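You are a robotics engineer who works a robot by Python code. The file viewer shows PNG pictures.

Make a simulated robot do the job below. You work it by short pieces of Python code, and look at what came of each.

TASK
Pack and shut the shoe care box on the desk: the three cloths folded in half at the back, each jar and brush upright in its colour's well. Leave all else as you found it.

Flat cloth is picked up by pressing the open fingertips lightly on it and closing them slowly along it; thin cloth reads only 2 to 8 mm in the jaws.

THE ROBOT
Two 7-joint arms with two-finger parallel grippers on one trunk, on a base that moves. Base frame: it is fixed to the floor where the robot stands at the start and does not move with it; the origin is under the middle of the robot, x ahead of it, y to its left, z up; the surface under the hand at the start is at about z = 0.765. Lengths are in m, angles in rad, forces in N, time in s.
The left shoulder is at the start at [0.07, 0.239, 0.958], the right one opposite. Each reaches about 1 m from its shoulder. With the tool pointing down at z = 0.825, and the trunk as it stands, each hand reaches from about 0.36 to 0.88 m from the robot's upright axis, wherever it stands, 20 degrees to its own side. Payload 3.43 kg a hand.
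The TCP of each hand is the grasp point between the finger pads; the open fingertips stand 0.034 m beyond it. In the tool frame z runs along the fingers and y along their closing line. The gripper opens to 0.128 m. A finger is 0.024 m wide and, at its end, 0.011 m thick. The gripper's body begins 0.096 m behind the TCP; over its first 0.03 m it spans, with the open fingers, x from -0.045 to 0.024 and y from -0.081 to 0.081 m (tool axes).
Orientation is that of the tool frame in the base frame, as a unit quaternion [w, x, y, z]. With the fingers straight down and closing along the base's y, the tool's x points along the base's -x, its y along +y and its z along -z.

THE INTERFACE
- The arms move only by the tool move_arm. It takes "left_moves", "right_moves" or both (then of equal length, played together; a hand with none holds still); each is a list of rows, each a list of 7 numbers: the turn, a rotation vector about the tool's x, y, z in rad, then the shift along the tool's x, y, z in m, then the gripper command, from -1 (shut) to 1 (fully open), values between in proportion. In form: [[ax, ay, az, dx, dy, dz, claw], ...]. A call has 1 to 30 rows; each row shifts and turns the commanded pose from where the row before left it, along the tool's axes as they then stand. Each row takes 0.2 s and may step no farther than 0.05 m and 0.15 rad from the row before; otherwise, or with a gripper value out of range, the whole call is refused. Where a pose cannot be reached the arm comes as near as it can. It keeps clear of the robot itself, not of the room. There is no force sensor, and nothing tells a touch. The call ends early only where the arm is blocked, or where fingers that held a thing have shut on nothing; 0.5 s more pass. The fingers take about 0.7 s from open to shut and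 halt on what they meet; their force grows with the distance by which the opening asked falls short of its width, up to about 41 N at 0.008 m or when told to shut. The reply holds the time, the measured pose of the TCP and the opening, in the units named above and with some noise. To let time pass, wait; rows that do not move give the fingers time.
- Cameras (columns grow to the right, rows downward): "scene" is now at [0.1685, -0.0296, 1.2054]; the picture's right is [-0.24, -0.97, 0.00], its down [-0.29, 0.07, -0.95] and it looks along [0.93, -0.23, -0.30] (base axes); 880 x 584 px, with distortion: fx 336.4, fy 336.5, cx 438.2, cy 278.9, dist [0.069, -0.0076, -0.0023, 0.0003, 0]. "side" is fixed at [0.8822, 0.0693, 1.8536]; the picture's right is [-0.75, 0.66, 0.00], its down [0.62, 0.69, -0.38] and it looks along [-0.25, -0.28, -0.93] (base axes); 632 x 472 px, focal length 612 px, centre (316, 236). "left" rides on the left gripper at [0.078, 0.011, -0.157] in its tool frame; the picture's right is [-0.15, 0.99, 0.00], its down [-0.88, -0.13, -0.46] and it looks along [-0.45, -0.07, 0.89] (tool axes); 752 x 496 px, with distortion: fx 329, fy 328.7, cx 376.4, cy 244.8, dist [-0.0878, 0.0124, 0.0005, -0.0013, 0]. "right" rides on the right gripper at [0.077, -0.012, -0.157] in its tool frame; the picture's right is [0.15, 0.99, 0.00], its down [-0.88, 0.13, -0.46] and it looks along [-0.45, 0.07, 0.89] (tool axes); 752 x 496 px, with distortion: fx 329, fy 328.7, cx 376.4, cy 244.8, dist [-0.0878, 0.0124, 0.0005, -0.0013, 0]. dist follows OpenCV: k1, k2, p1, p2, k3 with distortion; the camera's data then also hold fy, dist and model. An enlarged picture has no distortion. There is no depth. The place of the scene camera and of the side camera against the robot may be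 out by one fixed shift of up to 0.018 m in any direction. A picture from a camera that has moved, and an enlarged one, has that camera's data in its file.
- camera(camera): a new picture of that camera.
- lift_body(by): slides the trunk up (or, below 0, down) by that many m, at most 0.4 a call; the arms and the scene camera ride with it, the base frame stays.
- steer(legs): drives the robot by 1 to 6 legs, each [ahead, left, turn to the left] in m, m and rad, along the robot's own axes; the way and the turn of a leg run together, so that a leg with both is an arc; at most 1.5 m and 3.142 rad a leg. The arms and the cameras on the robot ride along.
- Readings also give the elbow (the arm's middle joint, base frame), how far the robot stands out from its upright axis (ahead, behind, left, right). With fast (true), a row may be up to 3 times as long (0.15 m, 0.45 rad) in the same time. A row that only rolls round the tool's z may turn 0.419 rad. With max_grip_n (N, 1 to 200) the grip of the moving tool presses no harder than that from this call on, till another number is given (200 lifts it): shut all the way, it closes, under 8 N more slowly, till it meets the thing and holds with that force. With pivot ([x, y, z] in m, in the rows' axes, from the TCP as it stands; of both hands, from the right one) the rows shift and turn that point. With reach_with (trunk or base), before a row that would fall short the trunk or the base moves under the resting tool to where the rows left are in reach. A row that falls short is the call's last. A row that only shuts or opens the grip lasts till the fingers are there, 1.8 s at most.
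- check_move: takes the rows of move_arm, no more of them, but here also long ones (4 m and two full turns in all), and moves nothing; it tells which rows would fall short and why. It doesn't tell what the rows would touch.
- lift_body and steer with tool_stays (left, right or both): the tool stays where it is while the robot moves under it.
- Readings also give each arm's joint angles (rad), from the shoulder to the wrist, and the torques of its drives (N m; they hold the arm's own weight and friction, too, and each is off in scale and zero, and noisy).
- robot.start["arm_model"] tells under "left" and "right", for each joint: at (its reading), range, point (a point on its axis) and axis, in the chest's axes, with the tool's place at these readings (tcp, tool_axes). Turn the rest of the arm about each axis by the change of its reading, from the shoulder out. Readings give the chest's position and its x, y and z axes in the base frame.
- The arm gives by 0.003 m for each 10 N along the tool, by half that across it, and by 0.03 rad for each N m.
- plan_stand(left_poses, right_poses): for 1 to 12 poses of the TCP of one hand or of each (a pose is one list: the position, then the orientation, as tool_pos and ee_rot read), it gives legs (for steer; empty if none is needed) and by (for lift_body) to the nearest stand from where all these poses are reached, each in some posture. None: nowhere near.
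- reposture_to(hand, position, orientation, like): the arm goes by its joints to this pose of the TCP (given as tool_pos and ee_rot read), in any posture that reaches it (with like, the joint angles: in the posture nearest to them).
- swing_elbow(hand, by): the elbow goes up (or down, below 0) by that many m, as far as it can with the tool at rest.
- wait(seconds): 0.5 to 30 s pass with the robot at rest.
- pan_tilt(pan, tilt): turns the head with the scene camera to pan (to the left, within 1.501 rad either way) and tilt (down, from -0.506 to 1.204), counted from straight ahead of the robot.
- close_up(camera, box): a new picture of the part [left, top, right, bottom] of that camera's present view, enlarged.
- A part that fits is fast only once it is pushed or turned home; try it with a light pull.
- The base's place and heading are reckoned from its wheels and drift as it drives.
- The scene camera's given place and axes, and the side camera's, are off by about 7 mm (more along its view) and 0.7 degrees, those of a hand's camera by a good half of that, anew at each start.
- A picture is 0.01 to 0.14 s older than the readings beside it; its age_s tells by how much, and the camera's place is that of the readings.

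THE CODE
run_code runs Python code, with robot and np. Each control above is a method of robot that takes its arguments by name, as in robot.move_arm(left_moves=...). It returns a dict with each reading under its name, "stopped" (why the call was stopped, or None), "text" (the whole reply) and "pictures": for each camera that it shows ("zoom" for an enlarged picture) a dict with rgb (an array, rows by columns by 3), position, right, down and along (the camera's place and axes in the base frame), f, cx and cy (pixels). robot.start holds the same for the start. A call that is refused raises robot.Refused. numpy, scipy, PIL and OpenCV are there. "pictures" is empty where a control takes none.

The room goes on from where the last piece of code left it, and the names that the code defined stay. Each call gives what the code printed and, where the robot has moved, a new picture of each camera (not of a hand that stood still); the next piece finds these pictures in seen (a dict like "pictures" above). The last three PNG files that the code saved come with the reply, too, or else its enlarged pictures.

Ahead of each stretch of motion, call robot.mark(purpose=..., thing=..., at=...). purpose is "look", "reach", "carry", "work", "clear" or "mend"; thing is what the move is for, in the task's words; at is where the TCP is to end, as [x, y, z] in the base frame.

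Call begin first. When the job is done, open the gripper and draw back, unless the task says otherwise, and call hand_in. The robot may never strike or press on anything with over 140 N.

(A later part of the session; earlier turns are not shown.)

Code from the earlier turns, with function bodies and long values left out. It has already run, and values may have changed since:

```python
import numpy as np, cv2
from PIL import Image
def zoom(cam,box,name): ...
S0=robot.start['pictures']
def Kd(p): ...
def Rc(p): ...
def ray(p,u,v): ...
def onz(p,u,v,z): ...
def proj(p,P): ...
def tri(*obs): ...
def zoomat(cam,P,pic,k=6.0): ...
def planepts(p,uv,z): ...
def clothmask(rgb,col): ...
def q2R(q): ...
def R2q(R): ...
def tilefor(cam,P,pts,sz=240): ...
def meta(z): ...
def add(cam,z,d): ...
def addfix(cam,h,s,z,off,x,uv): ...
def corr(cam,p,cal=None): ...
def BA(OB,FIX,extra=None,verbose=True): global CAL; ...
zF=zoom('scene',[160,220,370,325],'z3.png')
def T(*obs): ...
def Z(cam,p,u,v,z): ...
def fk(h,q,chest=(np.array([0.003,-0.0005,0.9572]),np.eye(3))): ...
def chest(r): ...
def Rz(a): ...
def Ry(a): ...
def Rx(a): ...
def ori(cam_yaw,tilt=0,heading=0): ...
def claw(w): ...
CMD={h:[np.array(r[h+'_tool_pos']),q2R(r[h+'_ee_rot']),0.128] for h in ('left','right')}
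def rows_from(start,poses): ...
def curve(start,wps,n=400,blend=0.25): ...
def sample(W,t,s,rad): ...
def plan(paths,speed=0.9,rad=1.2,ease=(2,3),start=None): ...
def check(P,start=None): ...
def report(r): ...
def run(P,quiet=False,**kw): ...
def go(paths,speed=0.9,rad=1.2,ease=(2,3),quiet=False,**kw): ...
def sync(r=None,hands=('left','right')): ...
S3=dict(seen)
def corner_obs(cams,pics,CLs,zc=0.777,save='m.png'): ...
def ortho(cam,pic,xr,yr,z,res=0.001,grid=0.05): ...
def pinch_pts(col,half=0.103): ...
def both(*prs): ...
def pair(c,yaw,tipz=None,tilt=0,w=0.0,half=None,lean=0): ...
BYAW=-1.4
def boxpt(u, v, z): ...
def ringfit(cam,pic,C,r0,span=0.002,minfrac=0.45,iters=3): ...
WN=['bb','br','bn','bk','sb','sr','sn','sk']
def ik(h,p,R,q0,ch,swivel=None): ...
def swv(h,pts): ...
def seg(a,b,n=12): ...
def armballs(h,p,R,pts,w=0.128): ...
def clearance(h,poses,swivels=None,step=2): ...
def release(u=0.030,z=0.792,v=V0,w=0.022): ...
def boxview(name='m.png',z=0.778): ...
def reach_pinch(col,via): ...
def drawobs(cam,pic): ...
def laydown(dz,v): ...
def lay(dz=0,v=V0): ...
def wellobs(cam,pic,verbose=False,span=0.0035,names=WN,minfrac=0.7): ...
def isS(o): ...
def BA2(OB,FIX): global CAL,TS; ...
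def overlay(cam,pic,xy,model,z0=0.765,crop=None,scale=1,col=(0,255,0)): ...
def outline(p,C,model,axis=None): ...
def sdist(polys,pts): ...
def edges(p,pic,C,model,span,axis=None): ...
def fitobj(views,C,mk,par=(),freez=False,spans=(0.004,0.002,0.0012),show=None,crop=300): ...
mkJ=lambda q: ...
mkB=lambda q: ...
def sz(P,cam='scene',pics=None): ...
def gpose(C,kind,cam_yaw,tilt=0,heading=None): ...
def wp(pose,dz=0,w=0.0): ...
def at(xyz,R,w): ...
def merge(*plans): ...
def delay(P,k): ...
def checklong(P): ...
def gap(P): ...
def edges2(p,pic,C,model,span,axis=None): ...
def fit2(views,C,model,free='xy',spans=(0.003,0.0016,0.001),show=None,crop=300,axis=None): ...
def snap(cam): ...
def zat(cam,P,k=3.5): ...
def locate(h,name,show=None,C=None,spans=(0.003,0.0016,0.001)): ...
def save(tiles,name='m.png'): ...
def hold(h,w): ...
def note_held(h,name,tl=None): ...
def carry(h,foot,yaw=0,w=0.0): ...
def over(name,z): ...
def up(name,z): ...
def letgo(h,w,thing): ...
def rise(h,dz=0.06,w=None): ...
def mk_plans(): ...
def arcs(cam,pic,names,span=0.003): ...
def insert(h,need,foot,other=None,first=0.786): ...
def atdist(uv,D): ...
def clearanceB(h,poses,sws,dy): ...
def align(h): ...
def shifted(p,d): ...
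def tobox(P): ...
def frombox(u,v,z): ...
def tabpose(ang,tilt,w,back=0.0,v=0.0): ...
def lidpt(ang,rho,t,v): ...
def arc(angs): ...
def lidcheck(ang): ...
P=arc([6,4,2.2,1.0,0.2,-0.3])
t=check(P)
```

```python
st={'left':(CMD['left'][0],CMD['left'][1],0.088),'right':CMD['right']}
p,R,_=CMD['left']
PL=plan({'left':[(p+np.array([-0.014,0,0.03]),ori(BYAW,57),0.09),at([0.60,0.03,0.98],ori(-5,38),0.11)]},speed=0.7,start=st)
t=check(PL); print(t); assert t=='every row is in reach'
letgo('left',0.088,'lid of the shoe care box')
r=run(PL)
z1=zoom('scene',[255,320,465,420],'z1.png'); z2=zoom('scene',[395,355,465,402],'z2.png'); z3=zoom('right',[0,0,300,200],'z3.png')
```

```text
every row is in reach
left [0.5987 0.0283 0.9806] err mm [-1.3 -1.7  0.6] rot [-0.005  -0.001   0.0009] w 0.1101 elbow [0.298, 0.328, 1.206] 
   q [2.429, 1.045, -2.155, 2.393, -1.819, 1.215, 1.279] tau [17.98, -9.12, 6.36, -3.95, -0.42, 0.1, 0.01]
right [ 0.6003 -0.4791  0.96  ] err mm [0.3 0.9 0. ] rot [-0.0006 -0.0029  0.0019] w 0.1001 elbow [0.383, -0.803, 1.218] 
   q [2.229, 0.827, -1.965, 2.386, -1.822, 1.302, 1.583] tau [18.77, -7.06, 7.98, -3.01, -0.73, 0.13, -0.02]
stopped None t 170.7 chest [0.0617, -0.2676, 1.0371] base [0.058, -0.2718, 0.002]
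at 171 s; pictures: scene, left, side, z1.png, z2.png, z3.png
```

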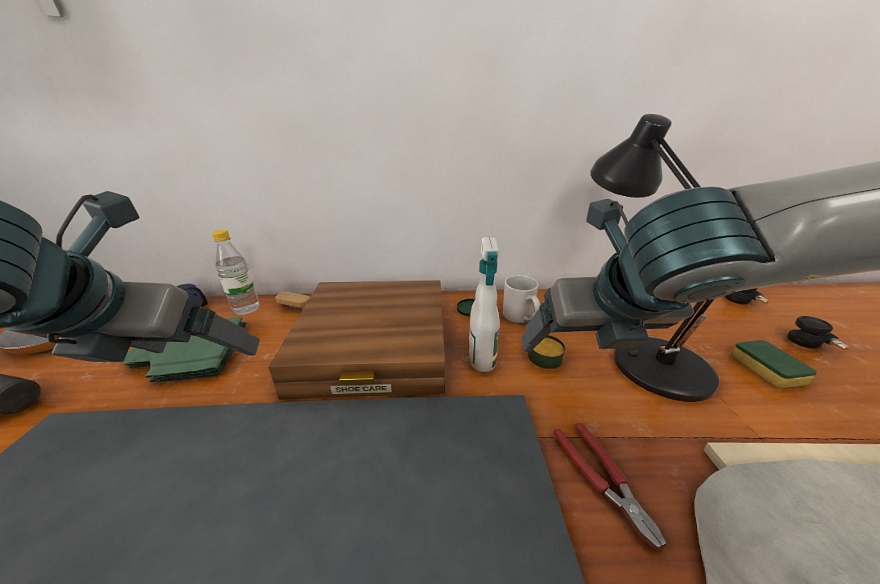

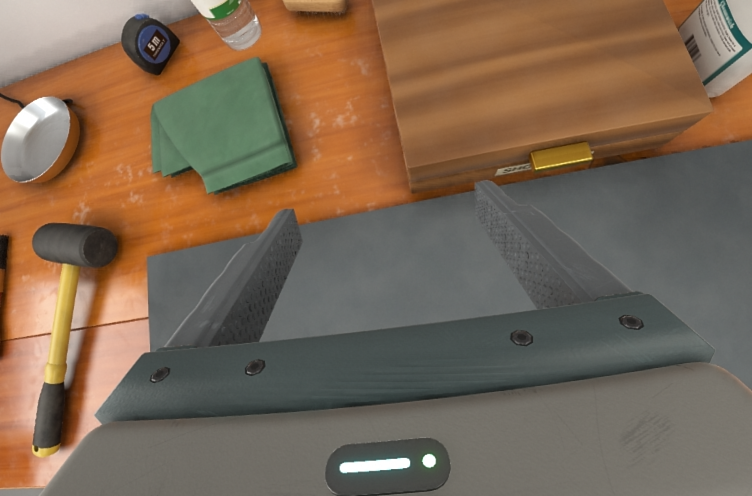

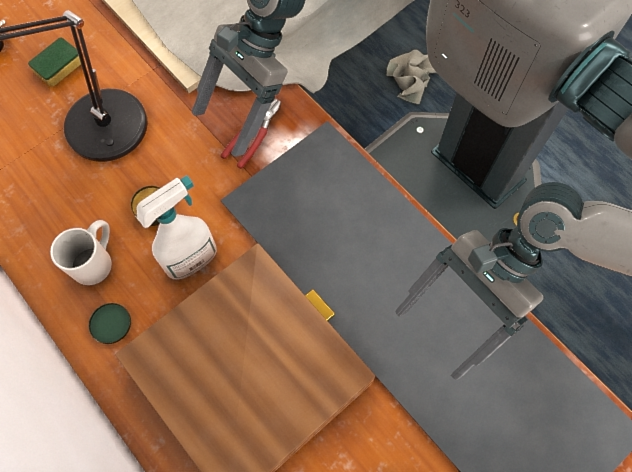

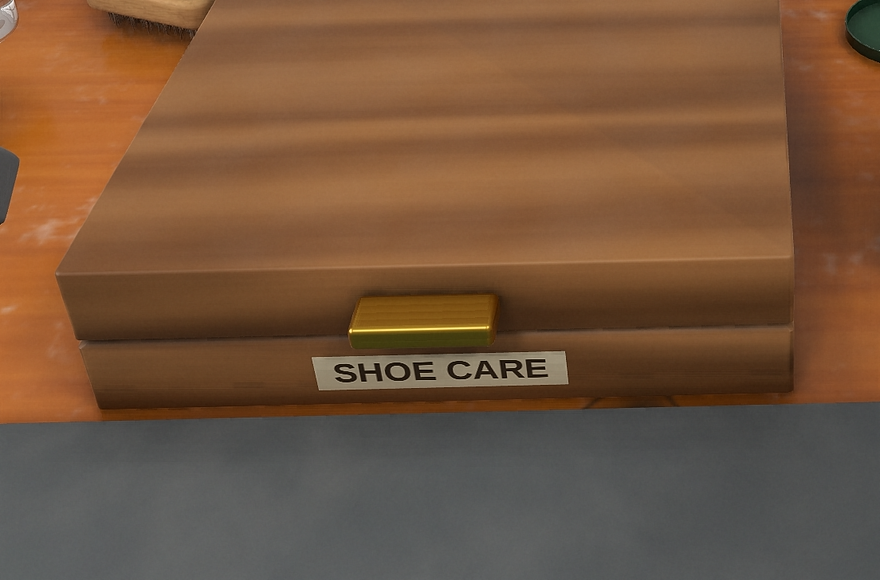

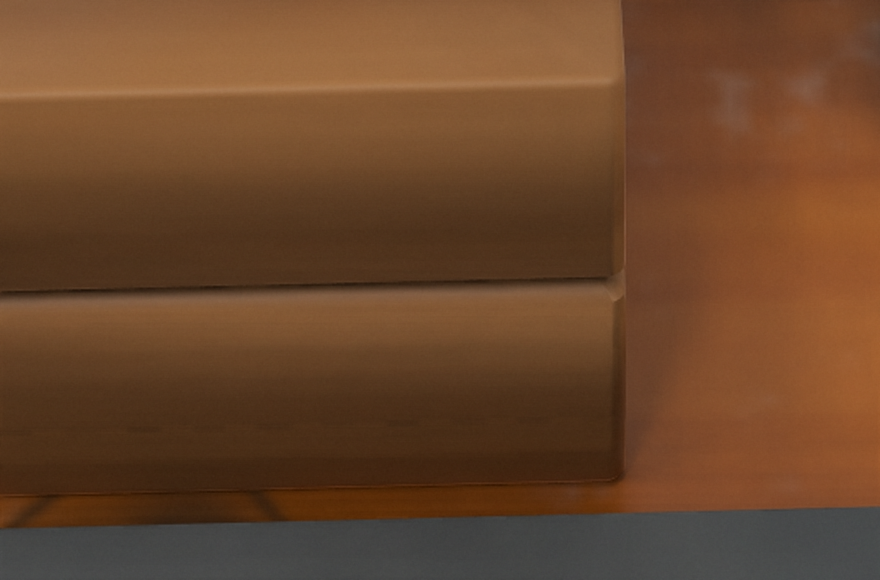

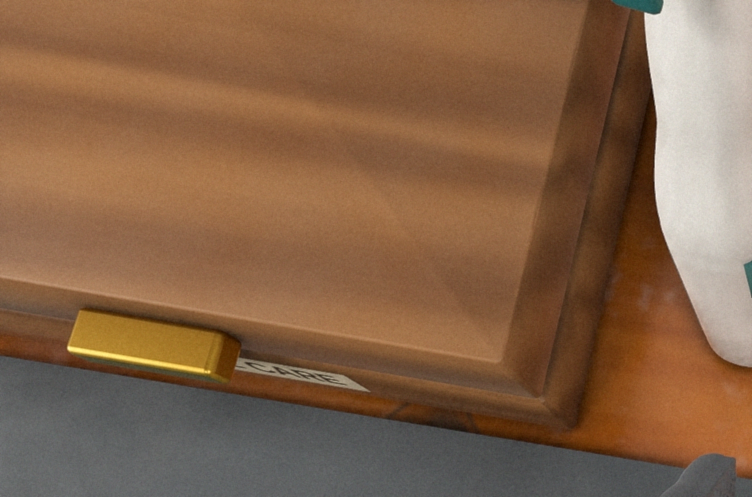

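```python
now=snap('side')['rgb']; d=np.abs(cv2.GaussianBlur(now,(0,0),1).astype(int)-cv2.GaussianBlur(S0['side']['rgb'],(0,0),1).astype(int)).max(2)
Image.fromarray(np.hstack([now,np.dstack([np.clip(d*3,0,255).astype(np.uint8)]*3)])).save('m.png')
L=snap('left')
print('tape',Z('left',L,155,74,0.765),'green cloth corner',Z('left',L,207,193,0.775),Z('scene',zF,298,494,0.77),'mallet head',Z('left',L,75,245,0.795),Z('left',S3['left'],638,203,0.795))
print('box front foot',tobox(Z('scene',z1,101,408,0.765)),tobox(Z('scene',z1,793,391,0.765)),'seam height',[tobox(Z('scene',z1,792,327,z))[0] for z in (0.8045,0.806)])
```

```text
tape [0.9878 0.357  0.765 ] green cloth corner [0.7541 0.2677 0.775 ] [0.7533 0.258  0.77  ] mallet head [0.7216 0.4684 0.795 ] [0.7208 0.4679 0.795 ]
box front foot [-0.1275  0.1527  0.765 ] [-0.1282 -0.1547  0.765 ] seam height [np.float64(-0.1289434518742182), np.float64(-0.13044610724923114)]
at 171 s; pictures: m.png
```

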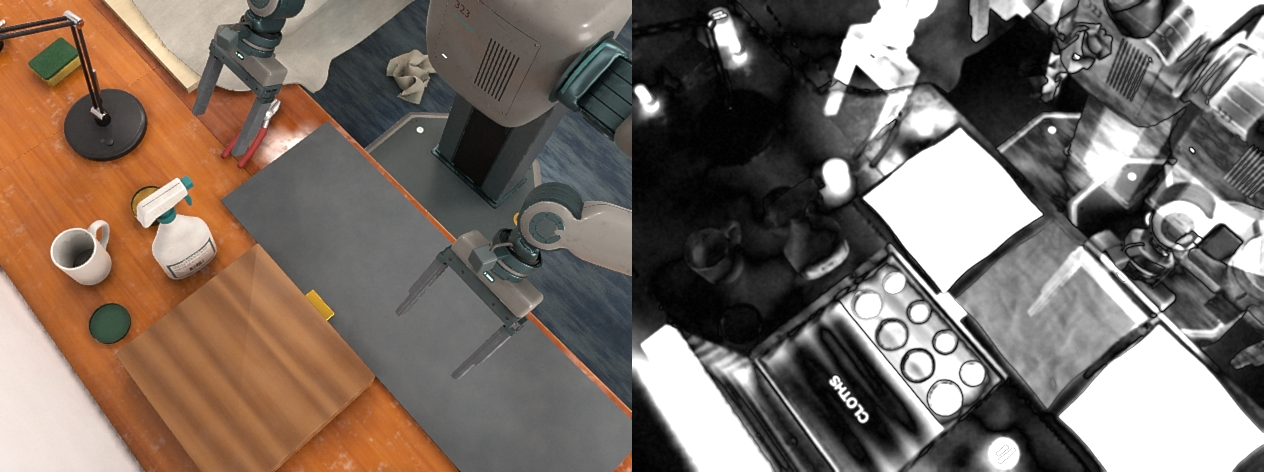

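Request:
hand_in()

```text
Handed in.
```

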